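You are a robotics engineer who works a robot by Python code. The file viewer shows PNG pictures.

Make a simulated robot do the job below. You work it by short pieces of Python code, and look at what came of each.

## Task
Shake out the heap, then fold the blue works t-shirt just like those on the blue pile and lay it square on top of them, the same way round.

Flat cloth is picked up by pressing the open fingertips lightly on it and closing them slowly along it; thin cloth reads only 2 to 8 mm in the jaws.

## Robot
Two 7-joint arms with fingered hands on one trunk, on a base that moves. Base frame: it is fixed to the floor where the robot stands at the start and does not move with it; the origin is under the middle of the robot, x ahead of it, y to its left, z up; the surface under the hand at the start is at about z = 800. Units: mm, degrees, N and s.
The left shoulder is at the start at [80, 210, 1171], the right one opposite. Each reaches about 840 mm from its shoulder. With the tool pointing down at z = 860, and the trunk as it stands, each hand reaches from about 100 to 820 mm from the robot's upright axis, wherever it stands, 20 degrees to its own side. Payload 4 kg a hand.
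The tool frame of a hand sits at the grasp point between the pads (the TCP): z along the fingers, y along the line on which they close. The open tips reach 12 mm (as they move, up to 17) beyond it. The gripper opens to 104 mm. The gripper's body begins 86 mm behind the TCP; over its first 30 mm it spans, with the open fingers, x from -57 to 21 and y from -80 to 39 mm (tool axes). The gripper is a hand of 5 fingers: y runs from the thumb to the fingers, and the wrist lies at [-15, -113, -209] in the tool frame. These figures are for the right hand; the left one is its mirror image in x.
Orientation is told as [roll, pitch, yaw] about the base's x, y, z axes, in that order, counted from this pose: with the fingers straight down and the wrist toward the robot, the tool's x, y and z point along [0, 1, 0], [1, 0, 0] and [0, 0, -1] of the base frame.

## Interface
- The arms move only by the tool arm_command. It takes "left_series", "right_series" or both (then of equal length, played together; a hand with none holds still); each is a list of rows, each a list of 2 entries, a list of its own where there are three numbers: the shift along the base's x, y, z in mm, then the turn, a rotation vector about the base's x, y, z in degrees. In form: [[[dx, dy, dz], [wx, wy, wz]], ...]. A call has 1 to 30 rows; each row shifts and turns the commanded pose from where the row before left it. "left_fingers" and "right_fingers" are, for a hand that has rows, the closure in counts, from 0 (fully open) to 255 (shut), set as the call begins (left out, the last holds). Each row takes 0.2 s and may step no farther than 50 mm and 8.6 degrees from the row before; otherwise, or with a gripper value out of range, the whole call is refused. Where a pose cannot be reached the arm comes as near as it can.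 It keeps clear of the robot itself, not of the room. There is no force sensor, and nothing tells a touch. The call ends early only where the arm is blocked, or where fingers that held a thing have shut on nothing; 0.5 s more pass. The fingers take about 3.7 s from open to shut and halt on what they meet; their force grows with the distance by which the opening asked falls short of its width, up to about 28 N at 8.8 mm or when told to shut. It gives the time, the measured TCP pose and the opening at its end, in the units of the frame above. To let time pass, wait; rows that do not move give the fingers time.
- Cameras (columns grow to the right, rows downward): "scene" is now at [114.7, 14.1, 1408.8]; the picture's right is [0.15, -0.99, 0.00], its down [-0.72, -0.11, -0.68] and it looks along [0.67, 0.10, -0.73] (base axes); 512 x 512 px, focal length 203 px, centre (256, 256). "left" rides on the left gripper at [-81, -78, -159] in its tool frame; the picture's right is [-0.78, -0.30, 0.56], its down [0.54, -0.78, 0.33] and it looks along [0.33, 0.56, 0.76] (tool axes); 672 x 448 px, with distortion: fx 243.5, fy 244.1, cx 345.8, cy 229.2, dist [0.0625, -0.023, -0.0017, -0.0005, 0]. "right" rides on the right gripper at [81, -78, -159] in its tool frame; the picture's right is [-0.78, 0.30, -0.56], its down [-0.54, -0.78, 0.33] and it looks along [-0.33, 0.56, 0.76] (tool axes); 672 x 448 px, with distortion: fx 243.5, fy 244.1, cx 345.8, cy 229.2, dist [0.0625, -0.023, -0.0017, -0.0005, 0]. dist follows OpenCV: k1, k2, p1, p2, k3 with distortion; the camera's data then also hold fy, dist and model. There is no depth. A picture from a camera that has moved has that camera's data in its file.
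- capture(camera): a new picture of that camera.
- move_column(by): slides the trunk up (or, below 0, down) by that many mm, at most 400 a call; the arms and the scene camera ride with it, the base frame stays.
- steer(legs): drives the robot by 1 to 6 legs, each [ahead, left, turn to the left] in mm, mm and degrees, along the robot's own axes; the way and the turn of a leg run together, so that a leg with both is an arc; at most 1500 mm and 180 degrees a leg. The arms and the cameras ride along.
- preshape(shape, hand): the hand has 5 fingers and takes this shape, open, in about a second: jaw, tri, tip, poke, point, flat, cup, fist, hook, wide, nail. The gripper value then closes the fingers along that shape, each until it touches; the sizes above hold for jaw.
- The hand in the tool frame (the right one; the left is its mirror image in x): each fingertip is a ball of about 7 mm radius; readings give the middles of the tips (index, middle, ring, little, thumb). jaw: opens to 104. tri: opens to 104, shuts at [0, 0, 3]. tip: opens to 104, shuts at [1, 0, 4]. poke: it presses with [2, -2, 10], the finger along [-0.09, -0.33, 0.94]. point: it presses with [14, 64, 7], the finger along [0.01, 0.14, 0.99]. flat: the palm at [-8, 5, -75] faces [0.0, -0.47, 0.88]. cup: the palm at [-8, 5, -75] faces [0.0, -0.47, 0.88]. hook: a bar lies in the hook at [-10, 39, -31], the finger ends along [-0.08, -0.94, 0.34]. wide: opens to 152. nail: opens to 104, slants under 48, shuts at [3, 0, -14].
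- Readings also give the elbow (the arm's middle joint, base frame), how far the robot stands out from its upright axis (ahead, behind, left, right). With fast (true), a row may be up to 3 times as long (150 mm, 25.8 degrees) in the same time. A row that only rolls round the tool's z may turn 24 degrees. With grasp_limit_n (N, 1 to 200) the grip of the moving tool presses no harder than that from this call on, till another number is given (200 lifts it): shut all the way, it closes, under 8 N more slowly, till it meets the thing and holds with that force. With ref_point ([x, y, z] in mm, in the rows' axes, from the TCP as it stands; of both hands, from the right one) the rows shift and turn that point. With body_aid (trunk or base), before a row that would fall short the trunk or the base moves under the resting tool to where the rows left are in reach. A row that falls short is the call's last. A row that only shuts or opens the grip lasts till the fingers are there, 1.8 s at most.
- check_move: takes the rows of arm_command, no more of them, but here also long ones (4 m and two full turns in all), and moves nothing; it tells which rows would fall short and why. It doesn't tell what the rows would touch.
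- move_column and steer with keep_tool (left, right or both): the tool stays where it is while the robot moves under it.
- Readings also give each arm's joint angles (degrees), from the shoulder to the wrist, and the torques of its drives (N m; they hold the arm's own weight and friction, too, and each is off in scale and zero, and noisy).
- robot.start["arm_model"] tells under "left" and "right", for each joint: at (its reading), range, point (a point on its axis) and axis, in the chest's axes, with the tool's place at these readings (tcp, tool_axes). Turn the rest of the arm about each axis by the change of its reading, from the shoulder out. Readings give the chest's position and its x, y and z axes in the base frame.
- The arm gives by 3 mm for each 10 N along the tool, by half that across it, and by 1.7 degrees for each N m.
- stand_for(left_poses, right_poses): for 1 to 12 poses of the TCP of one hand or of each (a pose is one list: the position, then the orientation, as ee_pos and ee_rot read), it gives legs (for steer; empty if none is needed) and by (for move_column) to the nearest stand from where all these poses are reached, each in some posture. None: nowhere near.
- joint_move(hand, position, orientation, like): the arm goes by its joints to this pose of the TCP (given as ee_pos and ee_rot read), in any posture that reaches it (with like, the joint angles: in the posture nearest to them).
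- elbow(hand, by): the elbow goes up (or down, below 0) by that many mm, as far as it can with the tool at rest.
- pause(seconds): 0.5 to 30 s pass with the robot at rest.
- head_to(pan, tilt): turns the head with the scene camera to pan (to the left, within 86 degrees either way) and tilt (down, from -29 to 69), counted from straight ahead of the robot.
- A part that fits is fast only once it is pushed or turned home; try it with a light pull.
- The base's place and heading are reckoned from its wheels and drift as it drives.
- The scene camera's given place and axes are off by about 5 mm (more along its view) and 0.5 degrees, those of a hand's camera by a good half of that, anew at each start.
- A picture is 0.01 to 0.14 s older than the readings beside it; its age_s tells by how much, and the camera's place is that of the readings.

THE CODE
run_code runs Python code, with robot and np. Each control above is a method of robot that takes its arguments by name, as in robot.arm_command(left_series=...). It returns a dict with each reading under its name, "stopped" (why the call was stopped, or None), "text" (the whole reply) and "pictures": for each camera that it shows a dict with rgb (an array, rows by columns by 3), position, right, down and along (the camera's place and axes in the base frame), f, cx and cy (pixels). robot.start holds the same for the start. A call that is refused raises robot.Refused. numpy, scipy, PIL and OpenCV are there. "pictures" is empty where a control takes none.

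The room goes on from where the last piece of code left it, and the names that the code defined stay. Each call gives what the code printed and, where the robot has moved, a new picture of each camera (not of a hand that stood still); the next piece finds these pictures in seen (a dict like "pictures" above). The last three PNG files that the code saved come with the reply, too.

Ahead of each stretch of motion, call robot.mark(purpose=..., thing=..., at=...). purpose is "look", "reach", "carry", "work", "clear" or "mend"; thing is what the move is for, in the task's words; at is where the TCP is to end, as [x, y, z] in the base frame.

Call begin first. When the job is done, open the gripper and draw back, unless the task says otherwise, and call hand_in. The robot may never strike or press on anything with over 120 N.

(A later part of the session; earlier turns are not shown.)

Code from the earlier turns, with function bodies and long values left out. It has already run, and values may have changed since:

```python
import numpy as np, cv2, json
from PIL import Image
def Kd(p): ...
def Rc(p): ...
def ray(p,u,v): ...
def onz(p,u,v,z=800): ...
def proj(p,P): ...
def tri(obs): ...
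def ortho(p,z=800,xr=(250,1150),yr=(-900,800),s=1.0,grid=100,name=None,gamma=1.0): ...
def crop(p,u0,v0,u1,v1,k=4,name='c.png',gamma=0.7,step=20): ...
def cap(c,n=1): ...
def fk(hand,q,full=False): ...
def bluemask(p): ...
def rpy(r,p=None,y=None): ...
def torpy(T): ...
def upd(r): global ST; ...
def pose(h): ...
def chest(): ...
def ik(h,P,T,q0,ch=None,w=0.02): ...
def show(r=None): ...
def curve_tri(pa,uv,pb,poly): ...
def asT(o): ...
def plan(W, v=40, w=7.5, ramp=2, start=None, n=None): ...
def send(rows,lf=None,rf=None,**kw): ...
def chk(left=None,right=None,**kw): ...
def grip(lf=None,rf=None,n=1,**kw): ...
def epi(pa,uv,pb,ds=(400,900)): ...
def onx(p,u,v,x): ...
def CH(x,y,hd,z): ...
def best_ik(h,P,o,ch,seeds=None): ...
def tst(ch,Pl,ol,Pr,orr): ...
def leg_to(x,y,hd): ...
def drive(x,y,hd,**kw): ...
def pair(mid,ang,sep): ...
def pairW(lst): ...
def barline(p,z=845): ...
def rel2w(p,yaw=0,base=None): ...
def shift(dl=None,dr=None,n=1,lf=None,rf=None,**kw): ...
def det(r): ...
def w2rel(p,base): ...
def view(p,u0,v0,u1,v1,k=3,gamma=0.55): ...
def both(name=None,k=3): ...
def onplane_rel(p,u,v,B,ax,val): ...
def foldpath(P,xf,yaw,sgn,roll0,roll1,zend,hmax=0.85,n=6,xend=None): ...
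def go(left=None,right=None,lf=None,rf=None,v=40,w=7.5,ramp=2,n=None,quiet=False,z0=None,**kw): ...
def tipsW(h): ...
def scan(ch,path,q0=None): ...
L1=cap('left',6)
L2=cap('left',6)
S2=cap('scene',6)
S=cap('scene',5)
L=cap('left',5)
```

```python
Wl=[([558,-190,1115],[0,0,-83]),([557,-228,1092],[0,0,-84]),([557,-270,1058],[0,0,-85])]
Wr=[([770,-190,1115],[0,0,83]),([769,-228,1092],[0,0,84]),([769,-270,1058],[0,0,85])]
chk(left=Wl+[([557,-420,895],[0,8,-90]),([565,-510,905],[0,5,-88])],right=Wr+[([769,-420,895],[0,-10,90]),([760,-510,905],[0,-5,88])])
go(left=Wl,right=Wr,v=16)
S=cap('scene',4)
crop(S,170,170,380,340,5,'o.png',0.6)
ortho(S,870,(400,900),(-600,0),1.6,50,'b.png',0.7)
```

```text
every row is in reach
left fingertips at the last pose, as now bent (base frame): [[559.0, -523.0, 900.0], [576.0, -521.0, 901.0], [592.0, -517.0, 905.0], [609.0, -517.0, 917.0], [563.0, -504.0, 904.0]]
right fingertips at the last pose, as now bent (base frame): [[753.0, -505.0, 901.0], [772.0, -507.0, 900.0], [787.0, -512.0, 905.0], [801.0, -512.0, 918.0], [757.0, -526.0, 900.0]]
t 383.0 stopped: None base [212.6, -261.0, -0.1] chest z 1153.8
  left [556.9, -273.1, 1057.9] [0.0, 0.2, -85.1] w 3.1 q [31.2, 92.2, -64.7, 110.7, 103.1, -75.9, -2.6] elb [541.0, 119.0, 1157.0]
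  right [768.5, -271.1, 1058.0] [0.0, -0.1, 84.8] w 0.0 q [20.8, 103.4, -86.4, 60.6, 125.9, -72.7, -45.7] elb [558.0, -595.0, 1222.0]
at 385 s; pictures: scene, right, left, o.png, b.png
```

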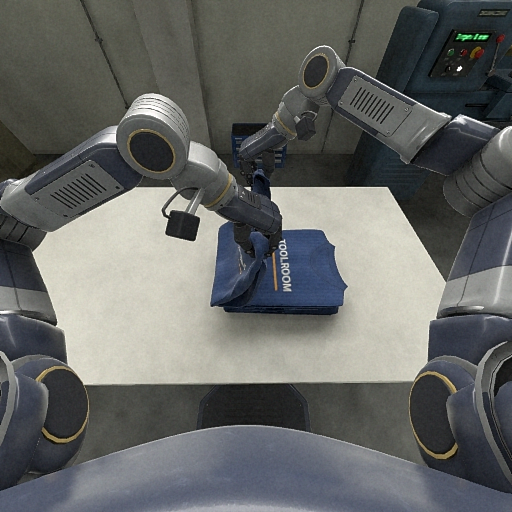

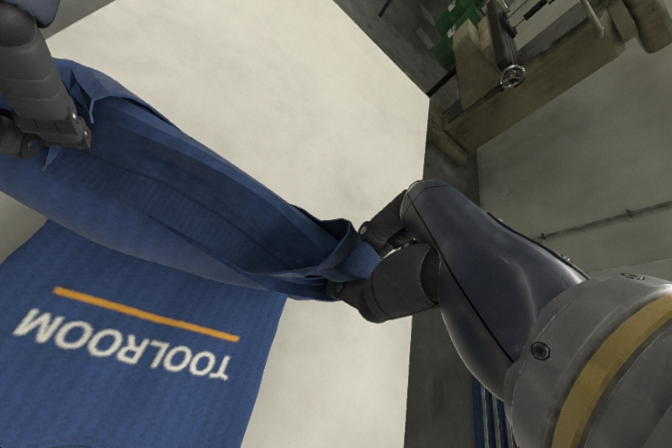

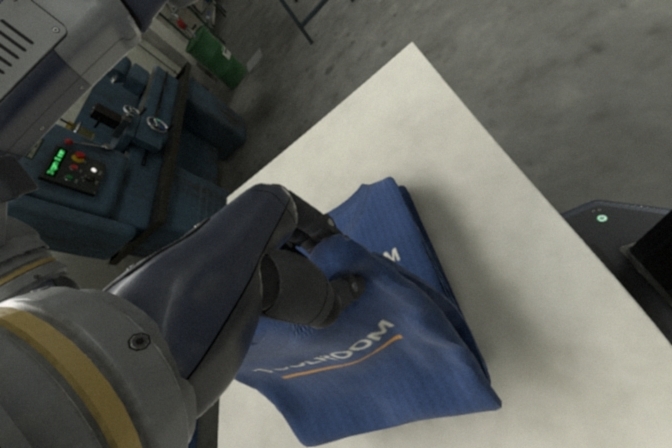

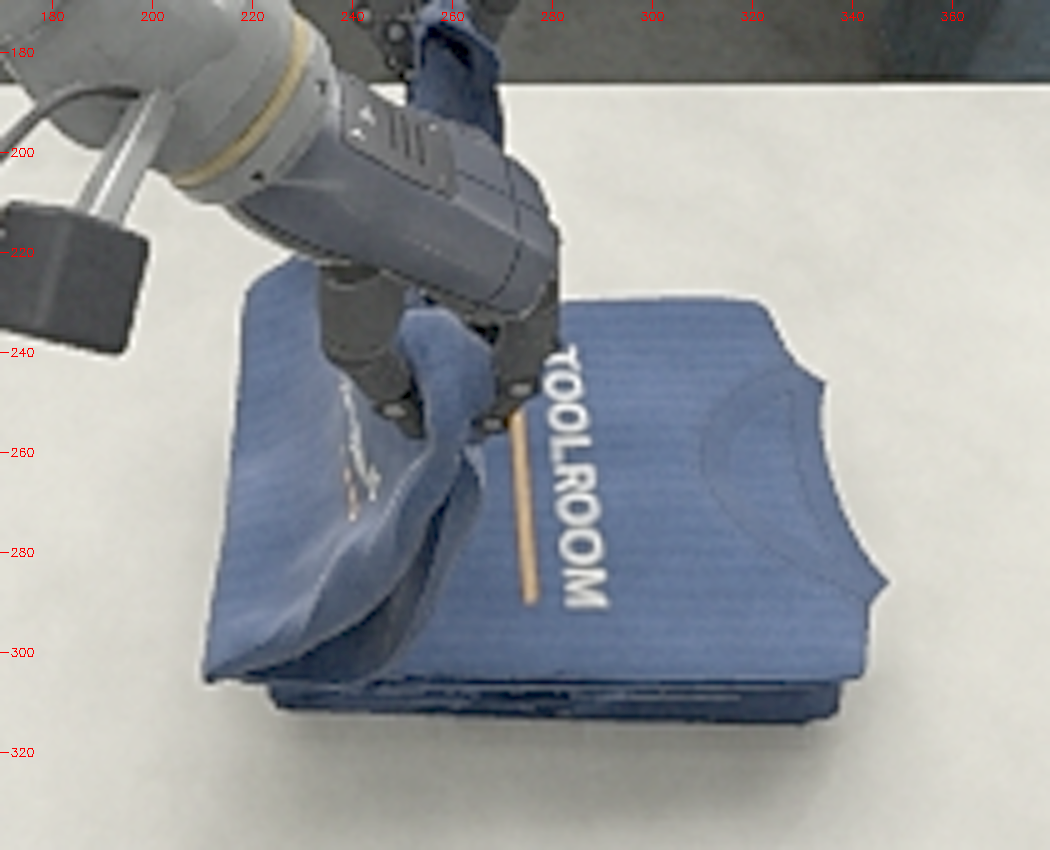

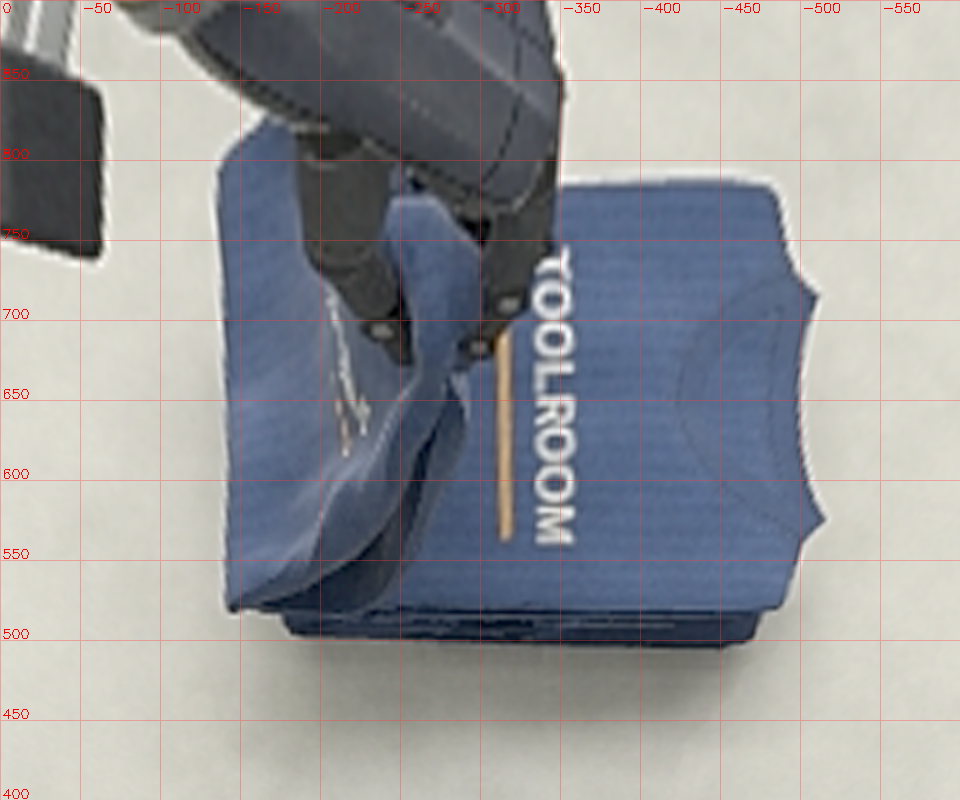

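```python
go(left=[([556,-312,1052],[0,0,-86])],right=[([768,-313,1052],[0,0,86])],v=12)
S=cap('scene',4)
ortho(S,870,(400,900),(-600,0),1.6,50,'b.png',0.7)
```

```text
t 386.4 stopped: None base [212.6, -261.0, -0.1] chest z 1154.4
  left [556.3, -312.5, 1052.0] [0.0, 0.1, -85.9] w 3.1 q [23.9, 93.6, -68.2, 107.6, 100.1, -72.6, 0.3] elb [560.0, 86.0, 1166.0]
  right [767.7, -313.7, 1052.1] [0.1, -0.2, 86.2] w 0.0 q [26.6, 102.1, -85.4, 62.2, 127.1, -75.2, -50.9] elb [546.0, -621.0, 1216.0]
at 387 s; pictures: scene, right, left, b.png
```

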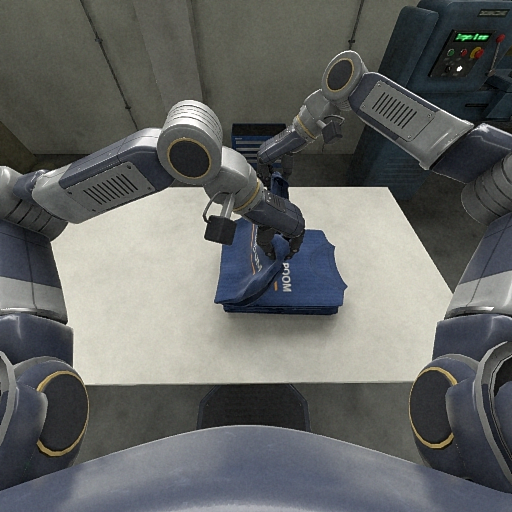

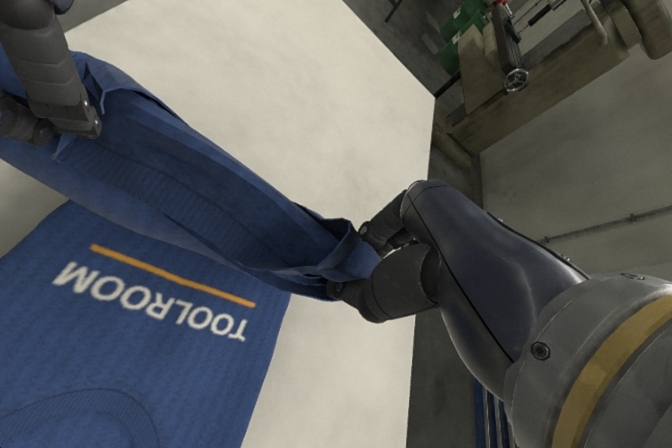

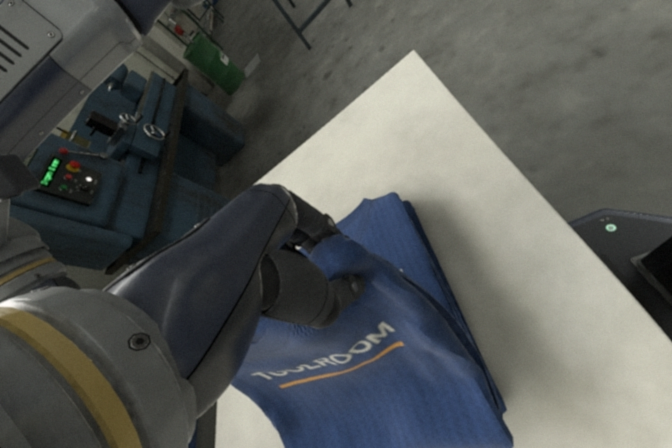

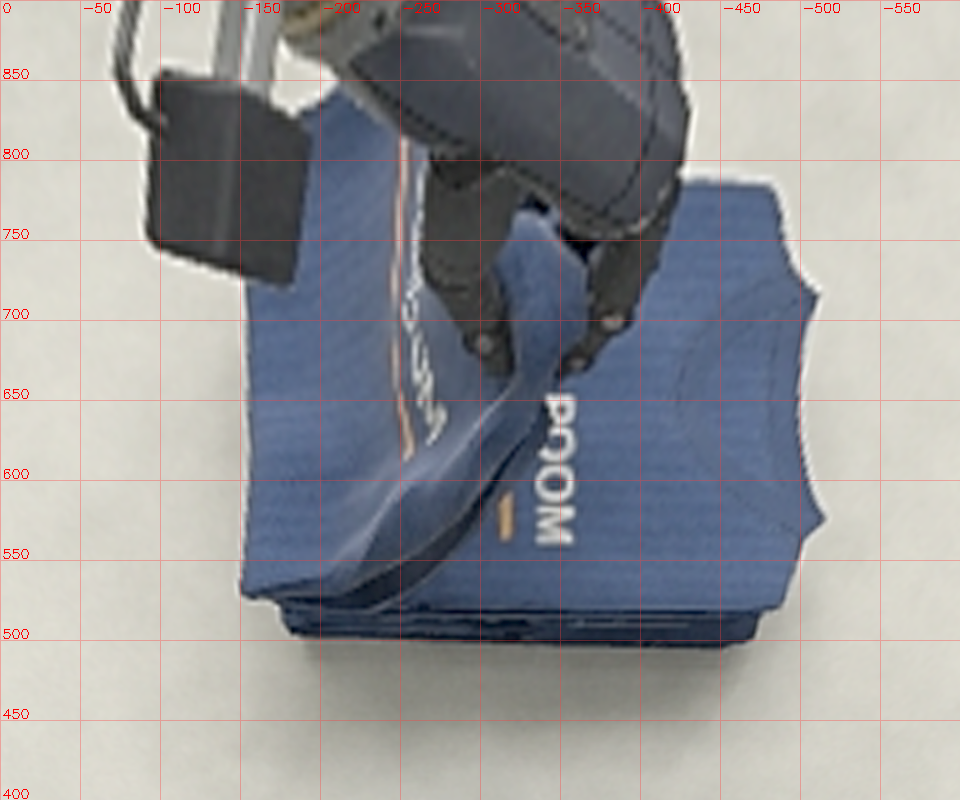

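```python
go(left=[([556,-342,1043],[0,1,-87]),([556,-378,995],[0,4,-88])],right=[([768,-343,1043],[0,-1,87]),([768,-379,995],[0,-5,88])],v=12)
S=cap('scene',4)
ortho(S,875,(400,900),(-600,0),1.6,50,'b.png',0.7)
```

```text
t 389.9 stopped: None base [212.6, -261.0, -0.1] chest z 1153.6
  left [555.9, -376.7, 996.0] [0.0, 3.7, -88.0] w 3.1 q [10.0, 91.9, -78.9, 99.8, 92.2, -67.3, 2.4] elb [585.0, 19.0, 1160.0]
  right [768.5, -378.6, 995.3] [0.1, -4.5, 87.9] w 0.0 q [36.4, 92.9, -85.0, 64.5, 126.7, -75.1, -62.9] elb [521.0, -666.1, 1167.0]
at 390 s; pictures: scene, right, left, b.png
```

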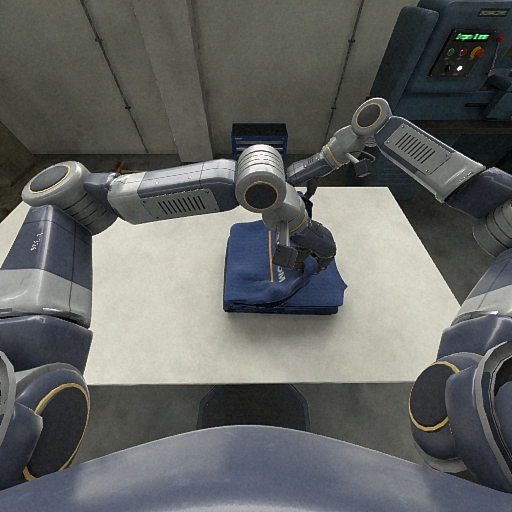

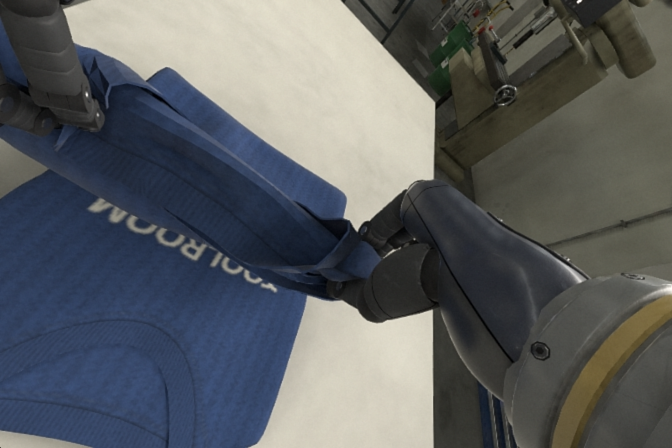

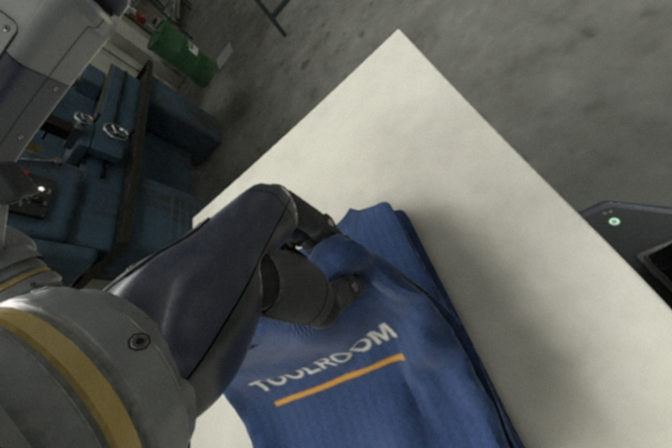

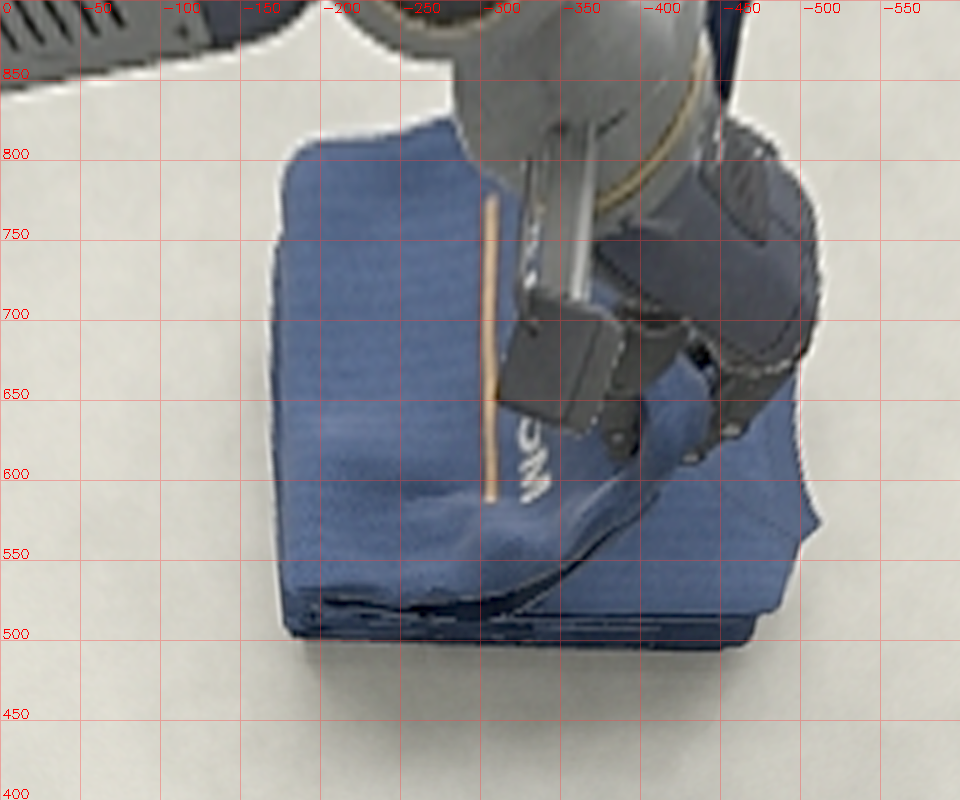

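```python
Wl=[([556,-403,950],[0,-3,-89]),([556,-422,902],[0,-14,-90])]
Wr=[([768,-405,950],[0,3,89]),([768,-423,902],[0,14,90])]
chk(left=Wl,right=Wr)
go(left=Wl,right=Wr,v=14)
S=cap('scene',4); R=cap('right',4)
ortho(S,880,(400,900),(-600,0),1.6,50,'b.png',0.7); crop(R,0,40,420,448,3,'a.png',0.5)
```

```text
every row is in reach
left fingertips at the last pose, as now bent (base frame): [[550.0, -433.0, 900.0], [567.0, -432.0, 900.0], [583.0, -427.0, 903.0], [600.0, -424.0, 914.0], [555.0, -415.0, 898.0]]
right fingertips at the last pose, as now bent (base frame): [[761.0, -419.0, 896.0], [780.0, -421.0, 895.0], [796.0, -423.0, 902.0], [810.0, -418.0, 914.0], [765.0, -438.0, 901.0]]
t 392.6 stopped: None base [212.6, -261.0, -0.1] chest z 1154.4
  left [555.4, -421.6, 901.6] [-0.1, -13.8, -89.8] w 2.7 q [14.7, 70.9, -90.5, 100.6, 76.0, -42.3, -6.4] elb [563.0, 39.0, 1057.0]
  right [767.8, -422.7, 902.1] [-0.1, 13.6, 90.2] w 0.0 q [33.0, 91.8, -97.4, 64.1, 115.6, -72.7, -63.9] elb [533.0, -652.0, 1166.0]
at 393 s; pictures: scene, right, left, b.png, a.png
```

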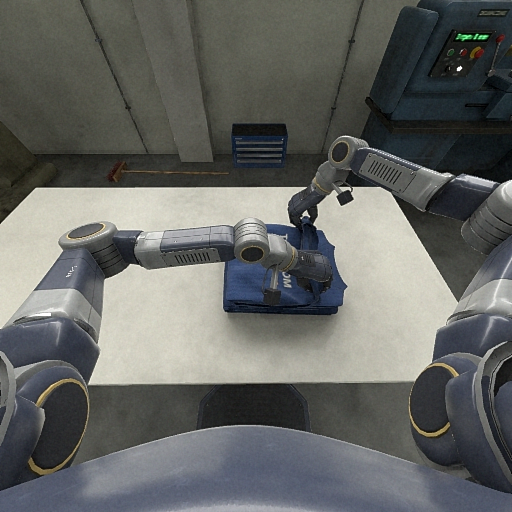

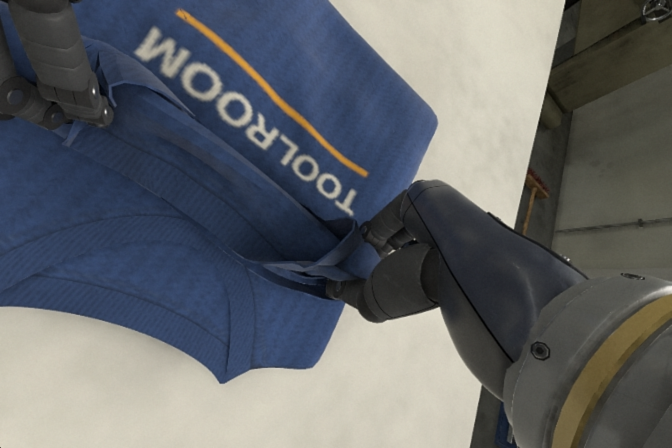

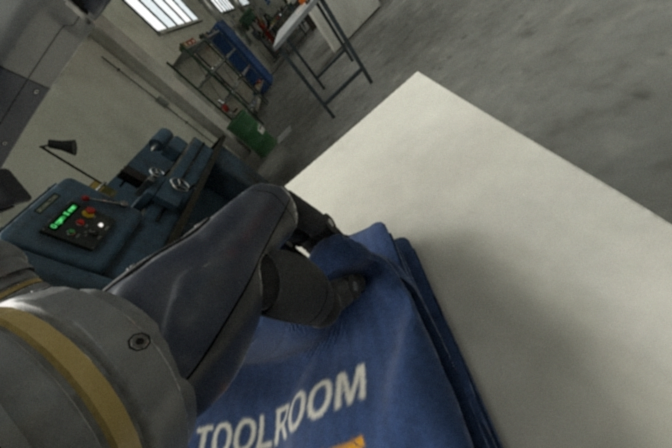

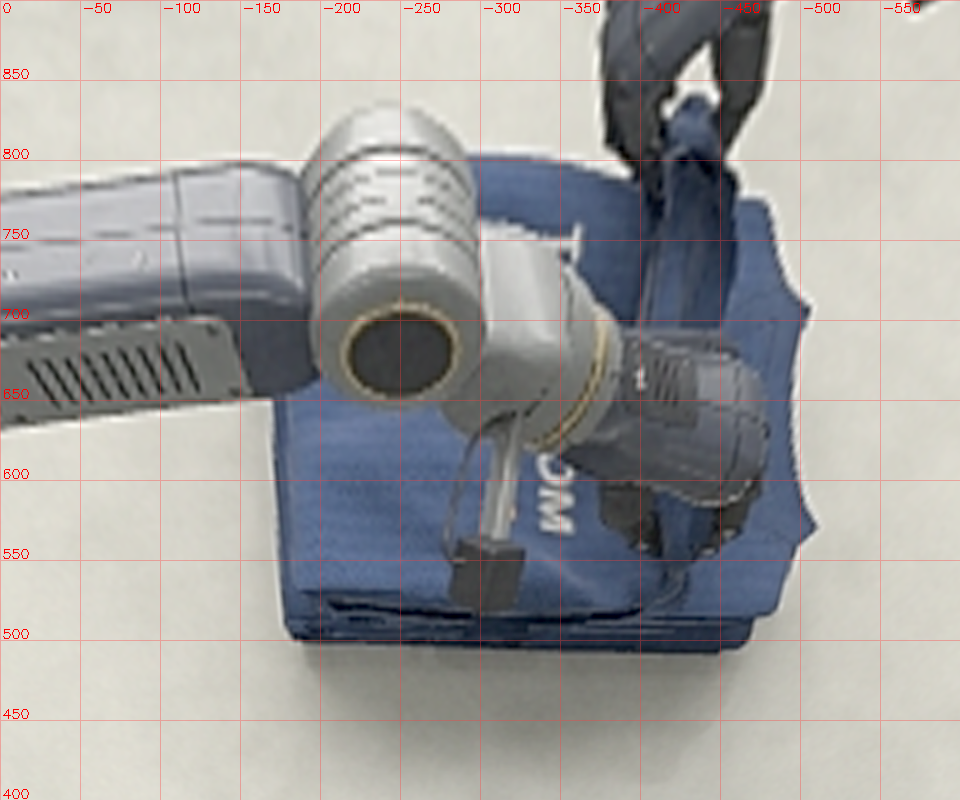

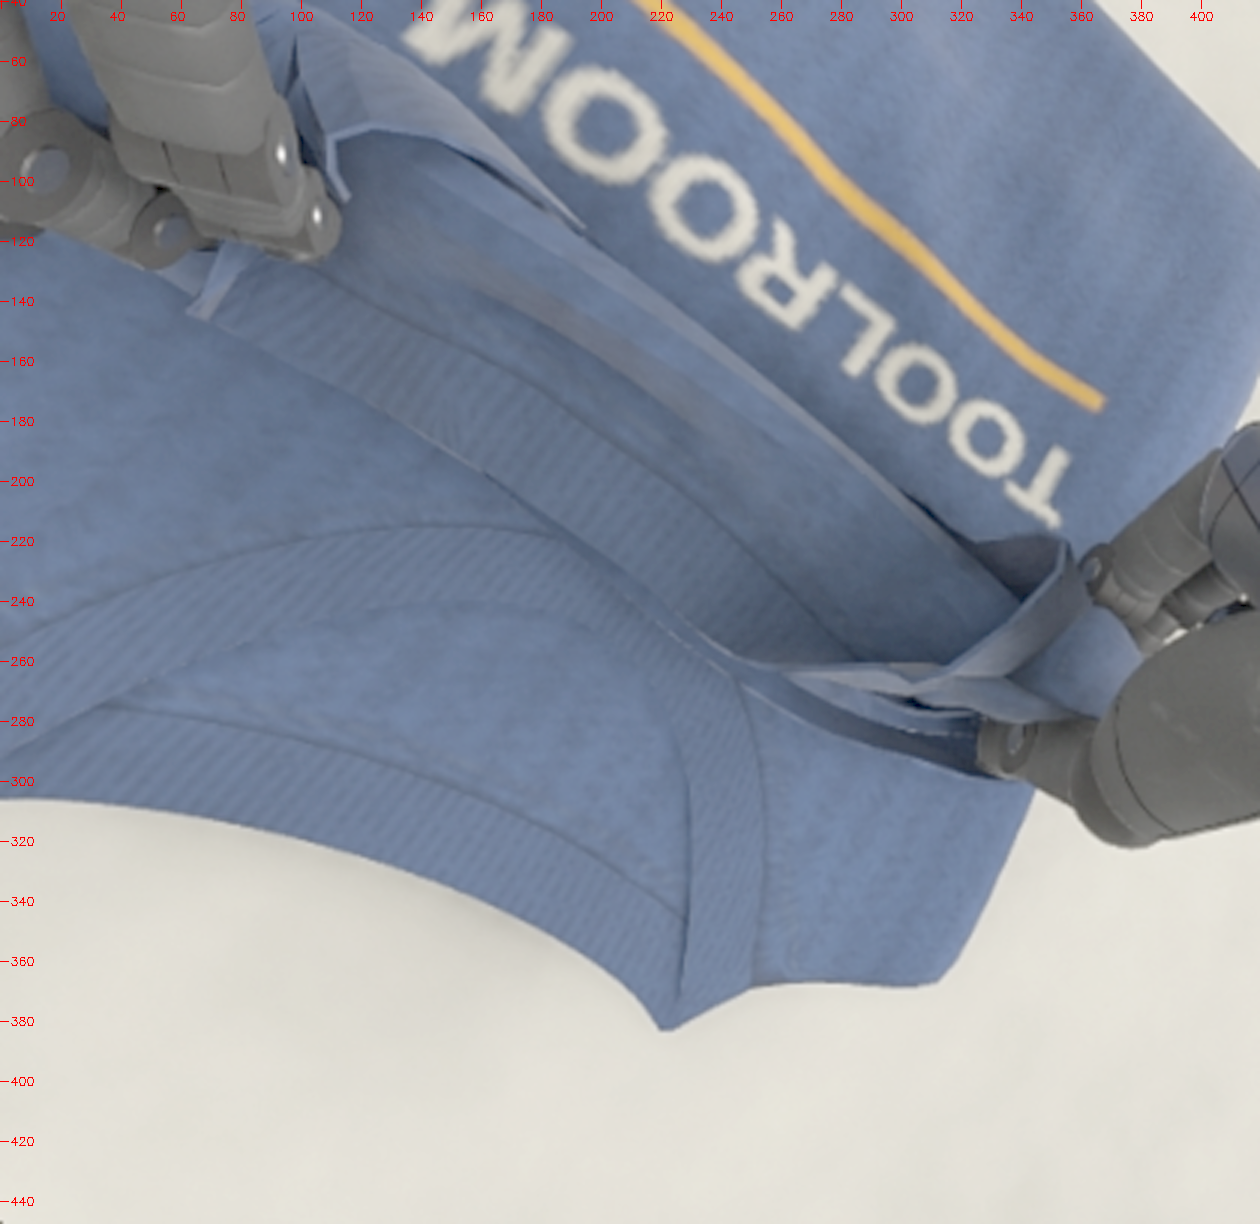

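```python
robot.mark(purpose="clear",thing="folded blue t-shirt",at=[662,-455,905])
go(left=[([556,-434,905],[0,-22,-90]),([556,-452,909],[0,-22,-90])],right=[([768,-435,905],[0,22,90]),([768,-453,909],[0,22,90])],lf=60,rf=60,n=12,ramp=1)
S=cap('scene',4); R=cap('right',4)
ortho(S,880,(400,900),(-600,0),1.6,50,'b.png',0.7); crop(R,0,40,420,448,3,'a.png',0.5)
```

```text
t 396.0 stopped: None base [212.6, -261.0, -0.1] chest z 1154.4
  left [555.8, -452.5, 908.6] [-0.2, -21.8, -90.1] w 78.2 q [13.3, 65.9, -89.0, 98.2, 75.2, -35.8, -10.6] elb [555.0, 30.0, 1032.0]
  right [768.1, -453.1, 909.3] [-0.2, 22.1, 90.1] w 78.9 q [32.4, 94.9, -99.4, 64.4, 111.5, -76.0, -61.5] elb [534.0, -649.0, 1184.0]
at 396 s; pictures: scene, right, left, b.png, a.png
```

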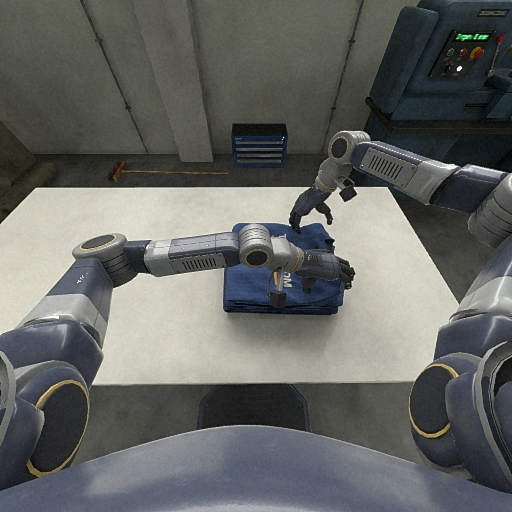

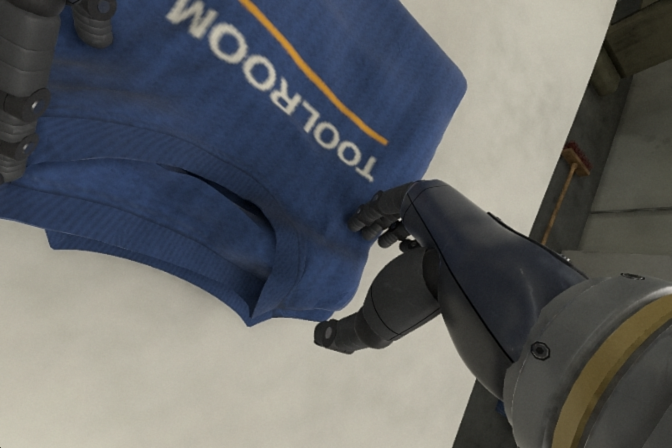

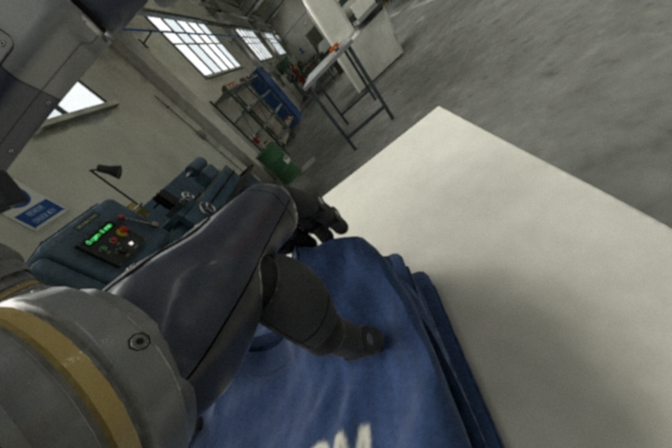

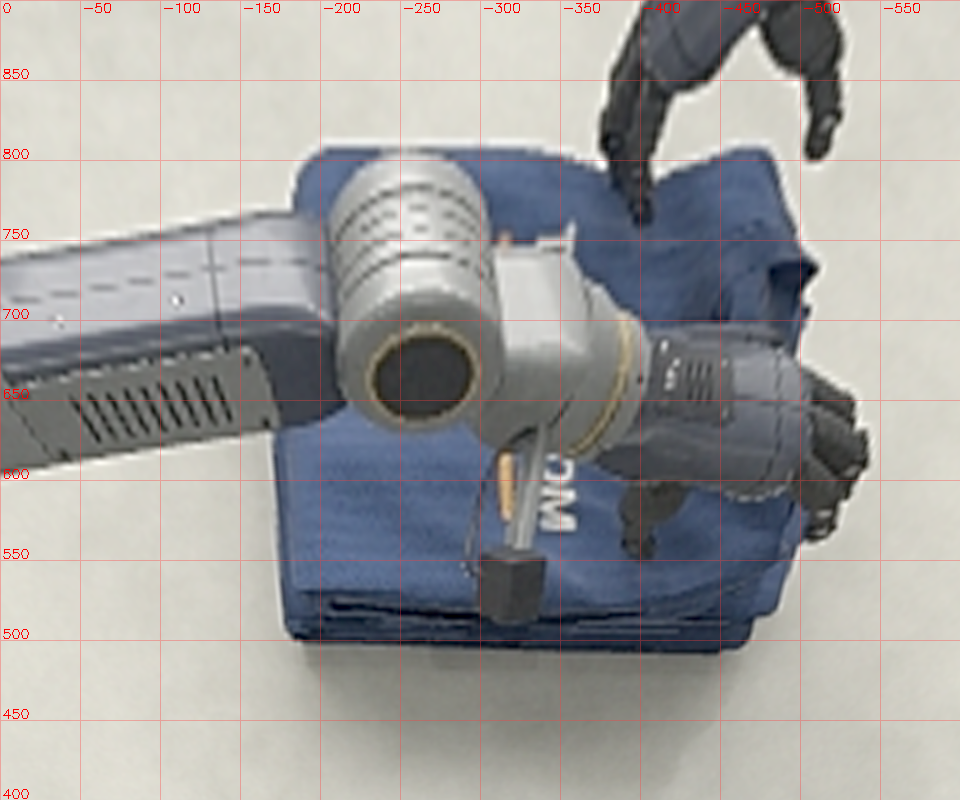

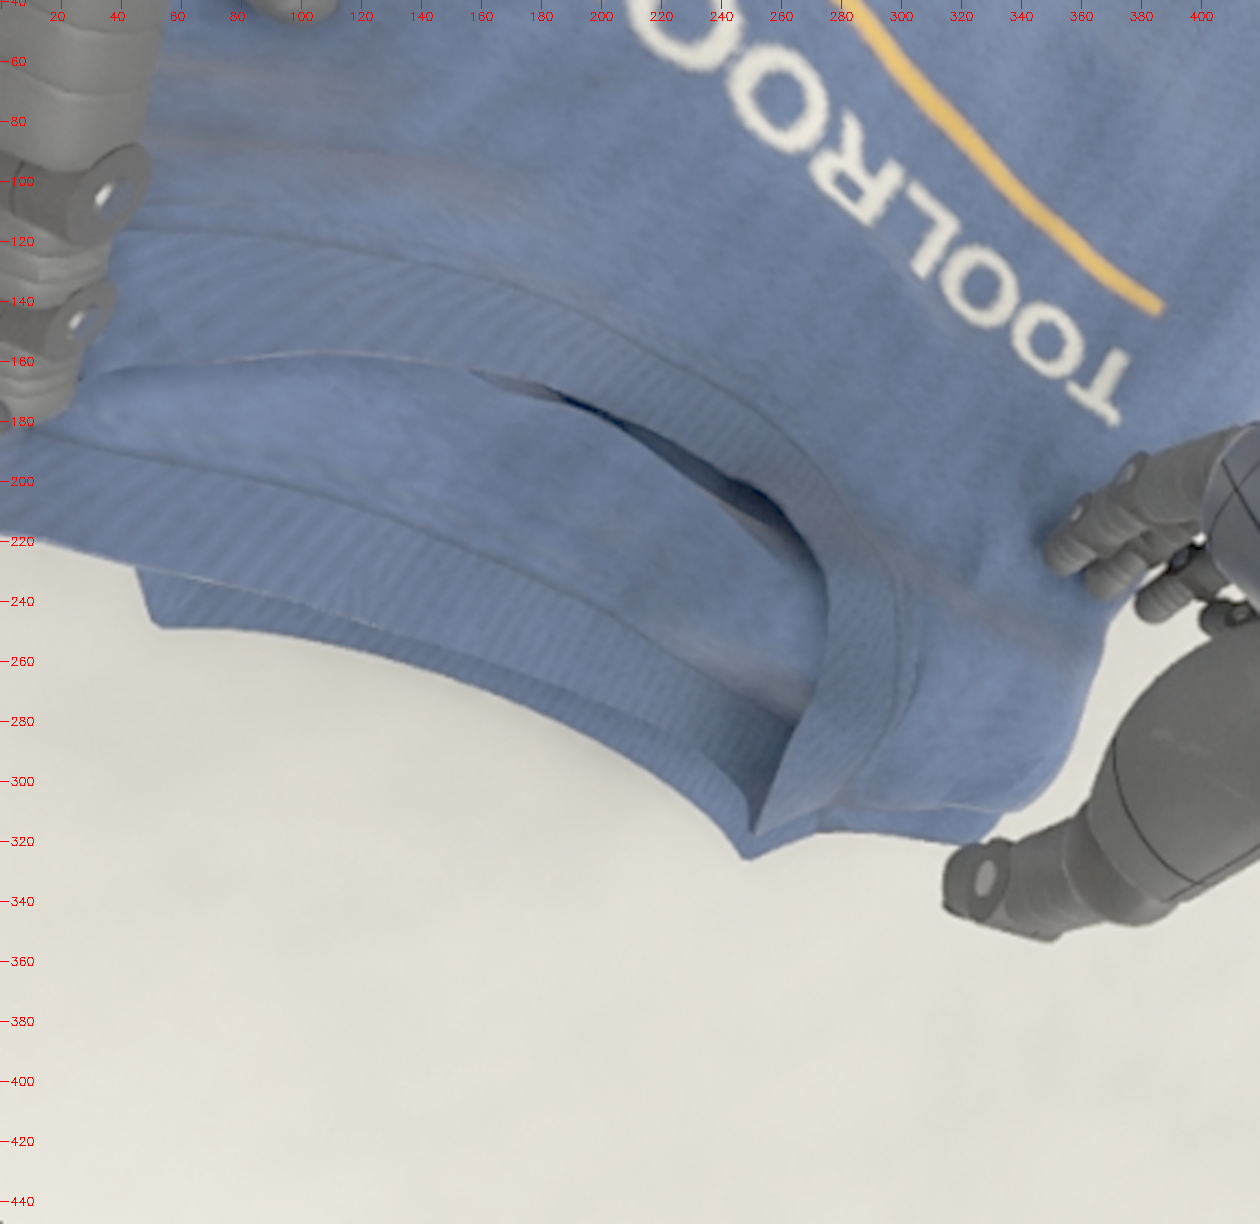

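```python
robot.mark(purpose="clear",thing="blue pile",at=[610,-360,1010])
go(left=[([555,-452,945],[0,-18,-89]),([545,-330,1000],[0,-8,-80]),([530,-120,1010],[0,0,-70])],right=[([767,-455,945],[0,18,89]),([735,-520,995],[0,8,84]),([660,-600,1010],[0,0,75])],v=35)
S=cap('scene',6); L=cap('left',6); R=cap('right',6)
a=ortho(S,880,(450,870),(-580,-100),1.4,50,None,0.7); b=ortho(R,880,(450,870),(-580,-100),1.4,50,None,0.7)
Image.fromarray(np.hstack([a,b])).save('o.png')
crop(S,200,200,370,330,6,'a.png',0.6)
```

```text
t 399.2 stopped: None base [212.6, -261.0, -0.1] chest z 1154.5
  left [529.8, -119.5, 1010.8] [0.4, -0.3, -70.3] w 78.2 q [71.8, 80.8, -65.9, 128.8, 106.0, -77.9, -12.7] elb [368.0, 234.0, 1098.0]
  right [659.8, -599.3, 1009.7] [0.2, 0.3, 75.1] w 78.9 q [75.0, 96.5, -84.0, 81.0, 129.6, -83.2, -68.4] elb [350.0, -765.0, 1186.0]
at 399 s; pictures: scene, right, left, o.png, a.png
```

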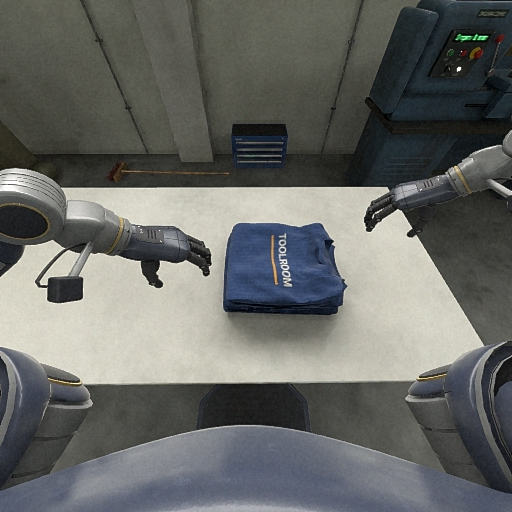

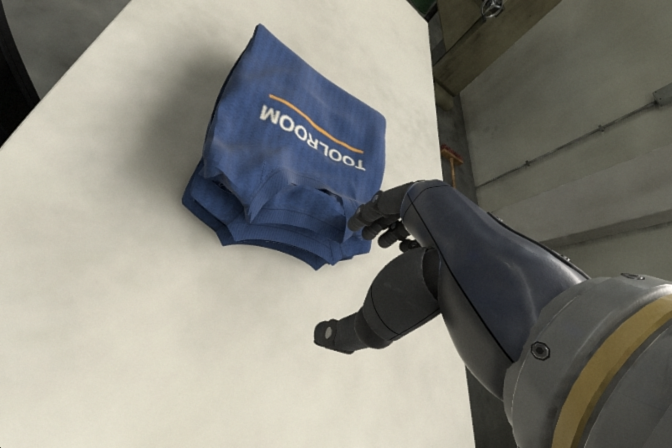

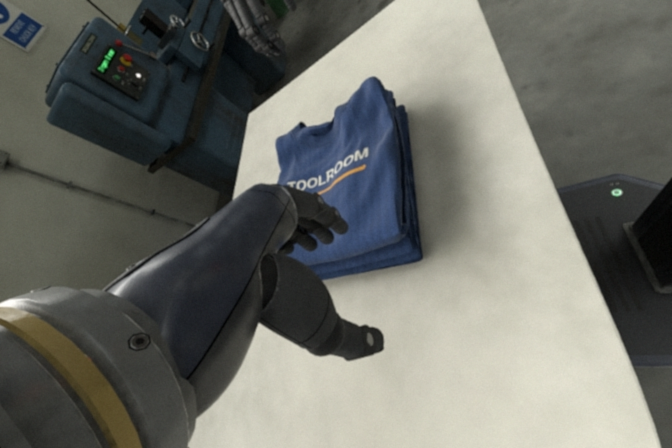

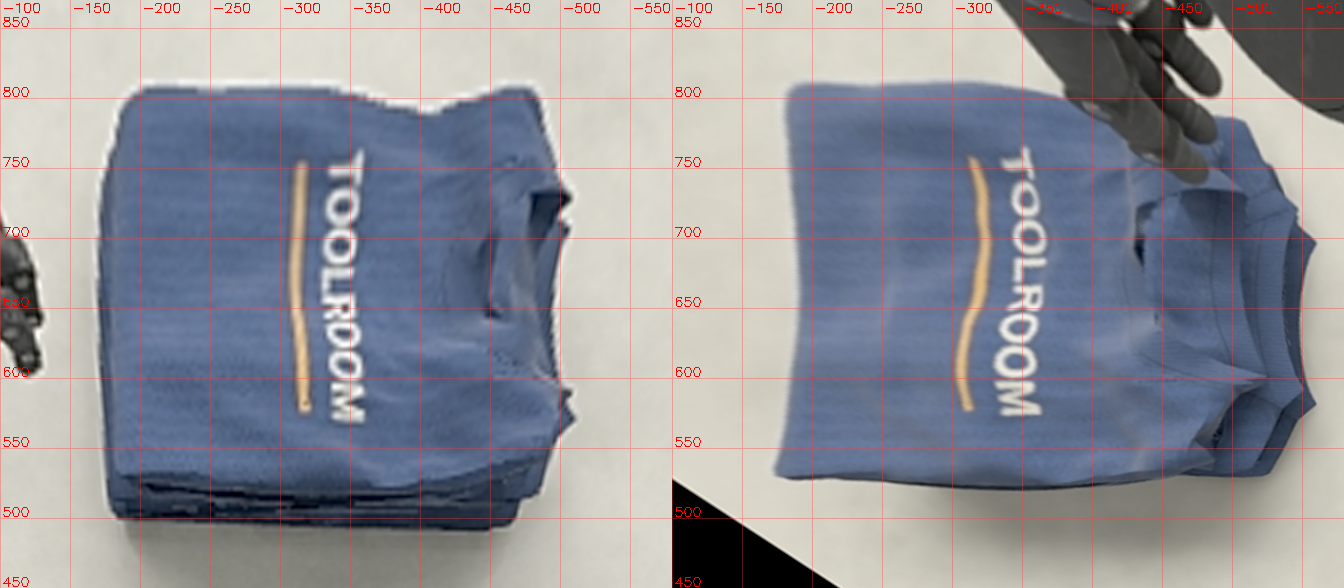

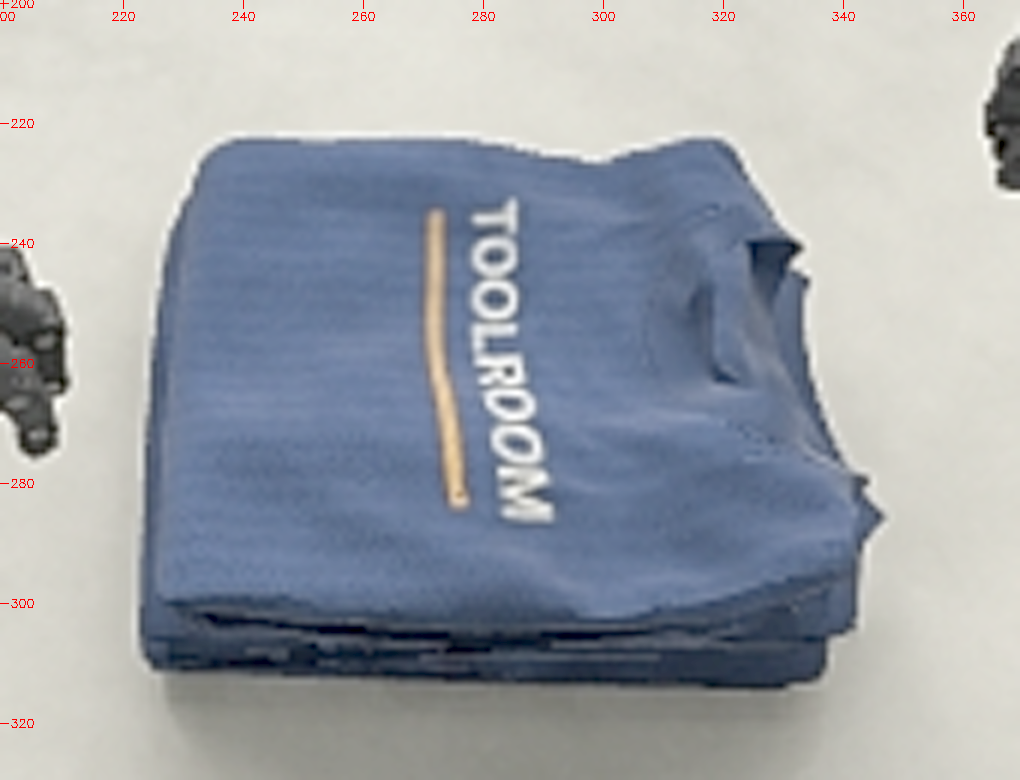

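```python
crop(R,170,10,400,280,4,'a.png',0.5,20)
crop(L,265,65,435,290,5,'b.png',0.5,20)
print('stripe near',tri([(R,270,95),(L,367,166)]), tri([(R,270,95),(S,275.7,284)]))
print('stripe far',tri([(R,362,152),(S,272,234.5)]))
```

```text
stripe near (array([ 574.53598993, -323.82269105,  889.50942661]), [array([-2.5, -0.5]), array([-2.1,  0.8])]) (array([ 576.54974538, -315.62015379,  882.97262025]), [array([-1.3,  0. ]), array([-0.2, -0.7])])
stripe far (array([ 756.13413909, -314.64588368,  878.91520699]), [array([-0.1,  0. ]), array([-0. , -0.1])])
at 399 s; pictures: a.png, b.png
```

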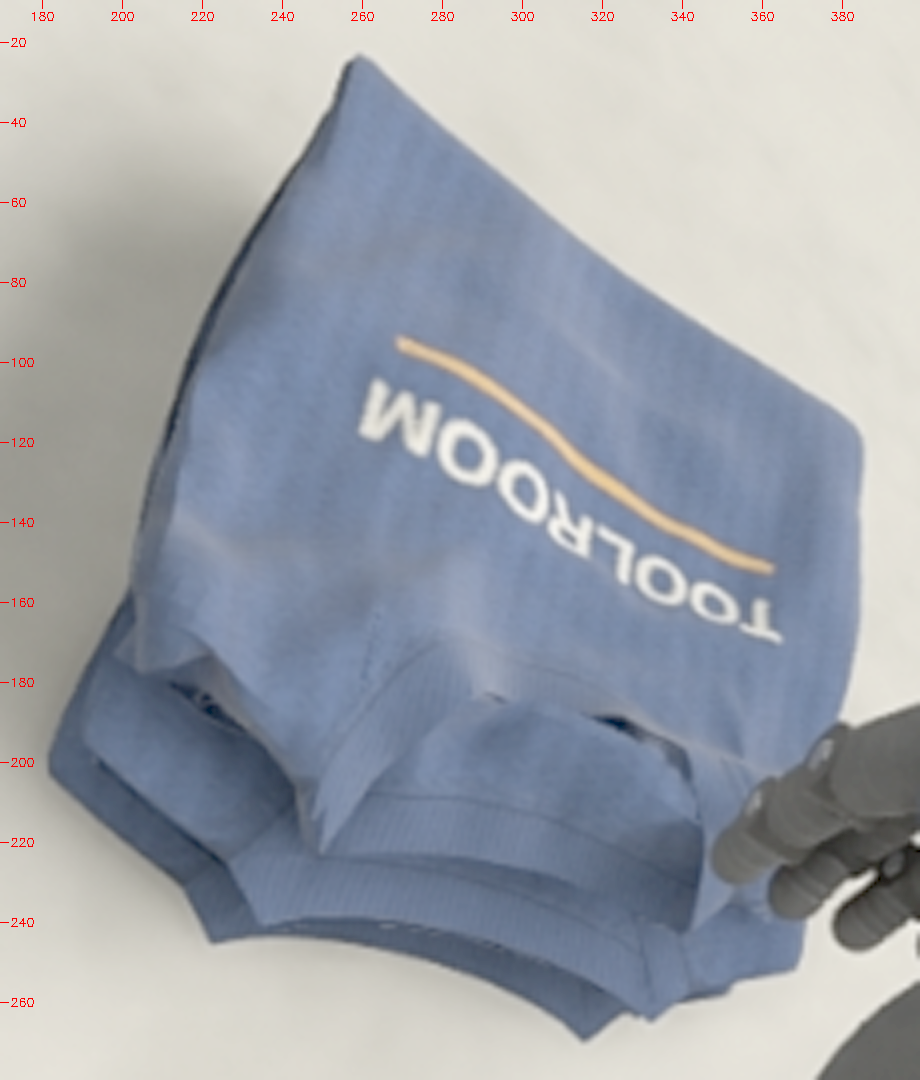

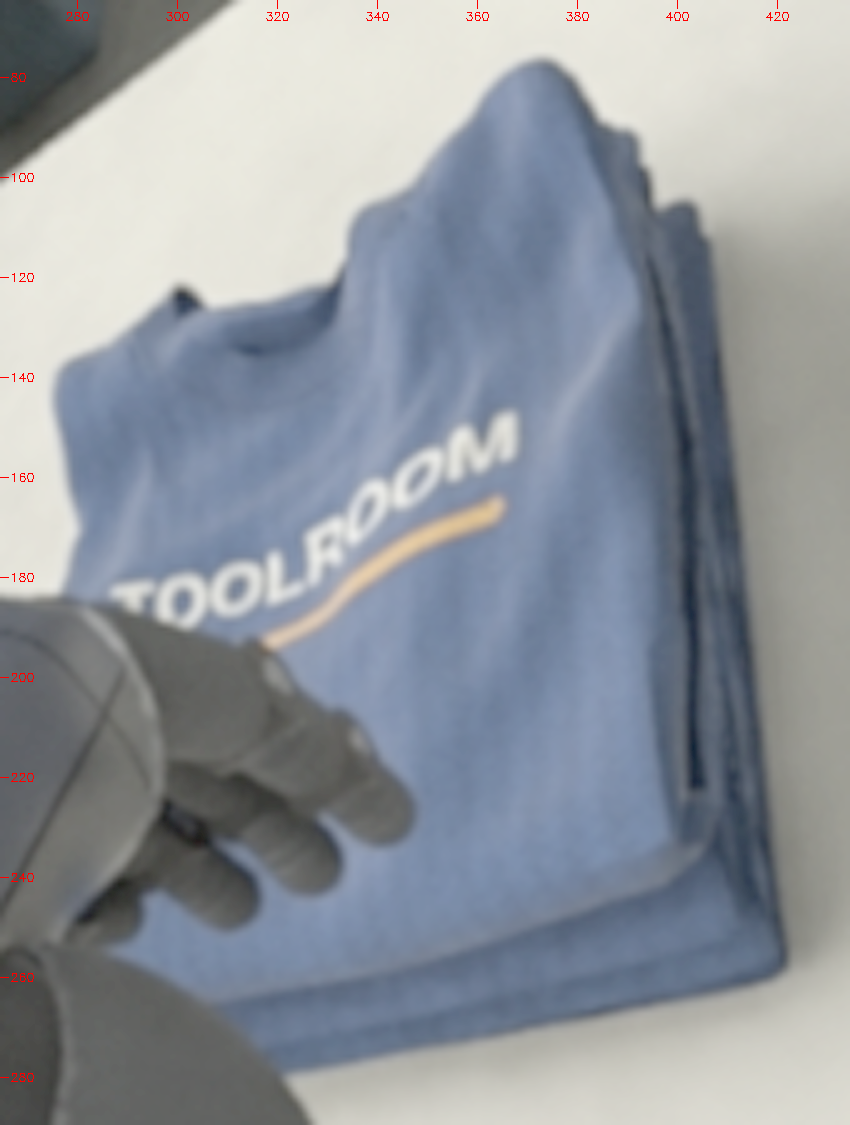

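```python
print('near neck pt',tri([(R,250,223),(S,343.5,279)]))
print('far neck pt',tri([(R,342,242),(S,333,241)]),tri([(R,342,242),(L,301,122)]))
print('near shoulder corner',tri([(R,206,177),(S,341,294)]))
print('collar mid (front)',tri([(R,293,184),(S,321,262.5)]))
print('fold near top',tri([(R,259,24),(L,398,238)]))
print('pile neck near',tri([(R,235,240),(S,346.5,285.5)]))
# silhouette of the near hump in the left camera: height against assumed y
for u,v in [(373,77),(338,107),(279,138),(315,125)]:
    r=ray(L,u,v); o=np.array(L['position'])
    print((u,v),[(o+r*(y-o[1])/r[1]).round() for y in (-440,-460,-480)])
# dense stereo of scene against right camera by plane sweep is too smooth; use scene silhouette of far hump
for u,v in [(318,223),(298,226),(250,223)]:
    r=ray(S,u,v); o=np.array(S['position'])
    print((u,v),[(o+r*(x-o[0])/r[0]).round() for x in (775,790,800)])
```

```text
near neck pt (array([ 603.43274881, -515.89059551,  859.75493151]), [array([-1. ,  0.2]), array([-0.2, -0.4])])
far neck pt (array([ 731.63721053, -507.84652064,  878.04035285]), [array([-1.4,  0.2]), array([-0.1, -0.7])]) (array([ 726.18644371, -513.58050877,  891.44517839]), [array([0., 0.]), array([0., 0.])])
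near shoulder corner (array([ 543.79505893, -487.42185584,  883.23790519]), [array([ 1., -0.]), array([0.2, 0.3])])
collar mid (front) (array([ 640.52536636, -450.93019505,  887.50858563]), [array([ 0.5, -0. ]), array([0.1, 0.2])])
fold near top (array([ 532.03288722, -191.21724337,  888.99267674]), [array([0.4, 0.1]), array([ 0.4, -0.1])])
pile neck near (array([ 596.05101254, -533.17552946,  831.67624689]), [array([-0.6,  0.1]), array([-0.1, -0.2])])
(373, 77) [array([ 528., -440.,  935.]), array([ 533., -460.,  923.]), array([ 539., -480.,  910.])]
(338, 107) [array([ 602., -440.,  924.]), array([ 611., -460.,  911.]), array([ 621., -480.,  898.])]
(279, 138) [array([ 739., -440.,  934.]), array([ 756., -460.,  921.]), array([ 773., -480.,  909.])]
(315, 125) [array([ 659., -440.,  918.]), array([ 672., -460.,  904.]), array([ 685., -480.,  891.])]
(318, 223) [array([ 775., -460.,  912.]), array([ 790., -466.,  896.]), array([ 800., -470.,  886.])]
(298, 226) [array([ 775., -398.,  898.]), array([ 790., -403.,  882.]), array([ 800., -406.,  872.])]
(250, 223) [array([ 775., -244.,  912.]), array([ 790., -243.,  897.]), array([ 800., -243.,  886.])]
at 399 s; pictures: none, as the robot has not moved
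```

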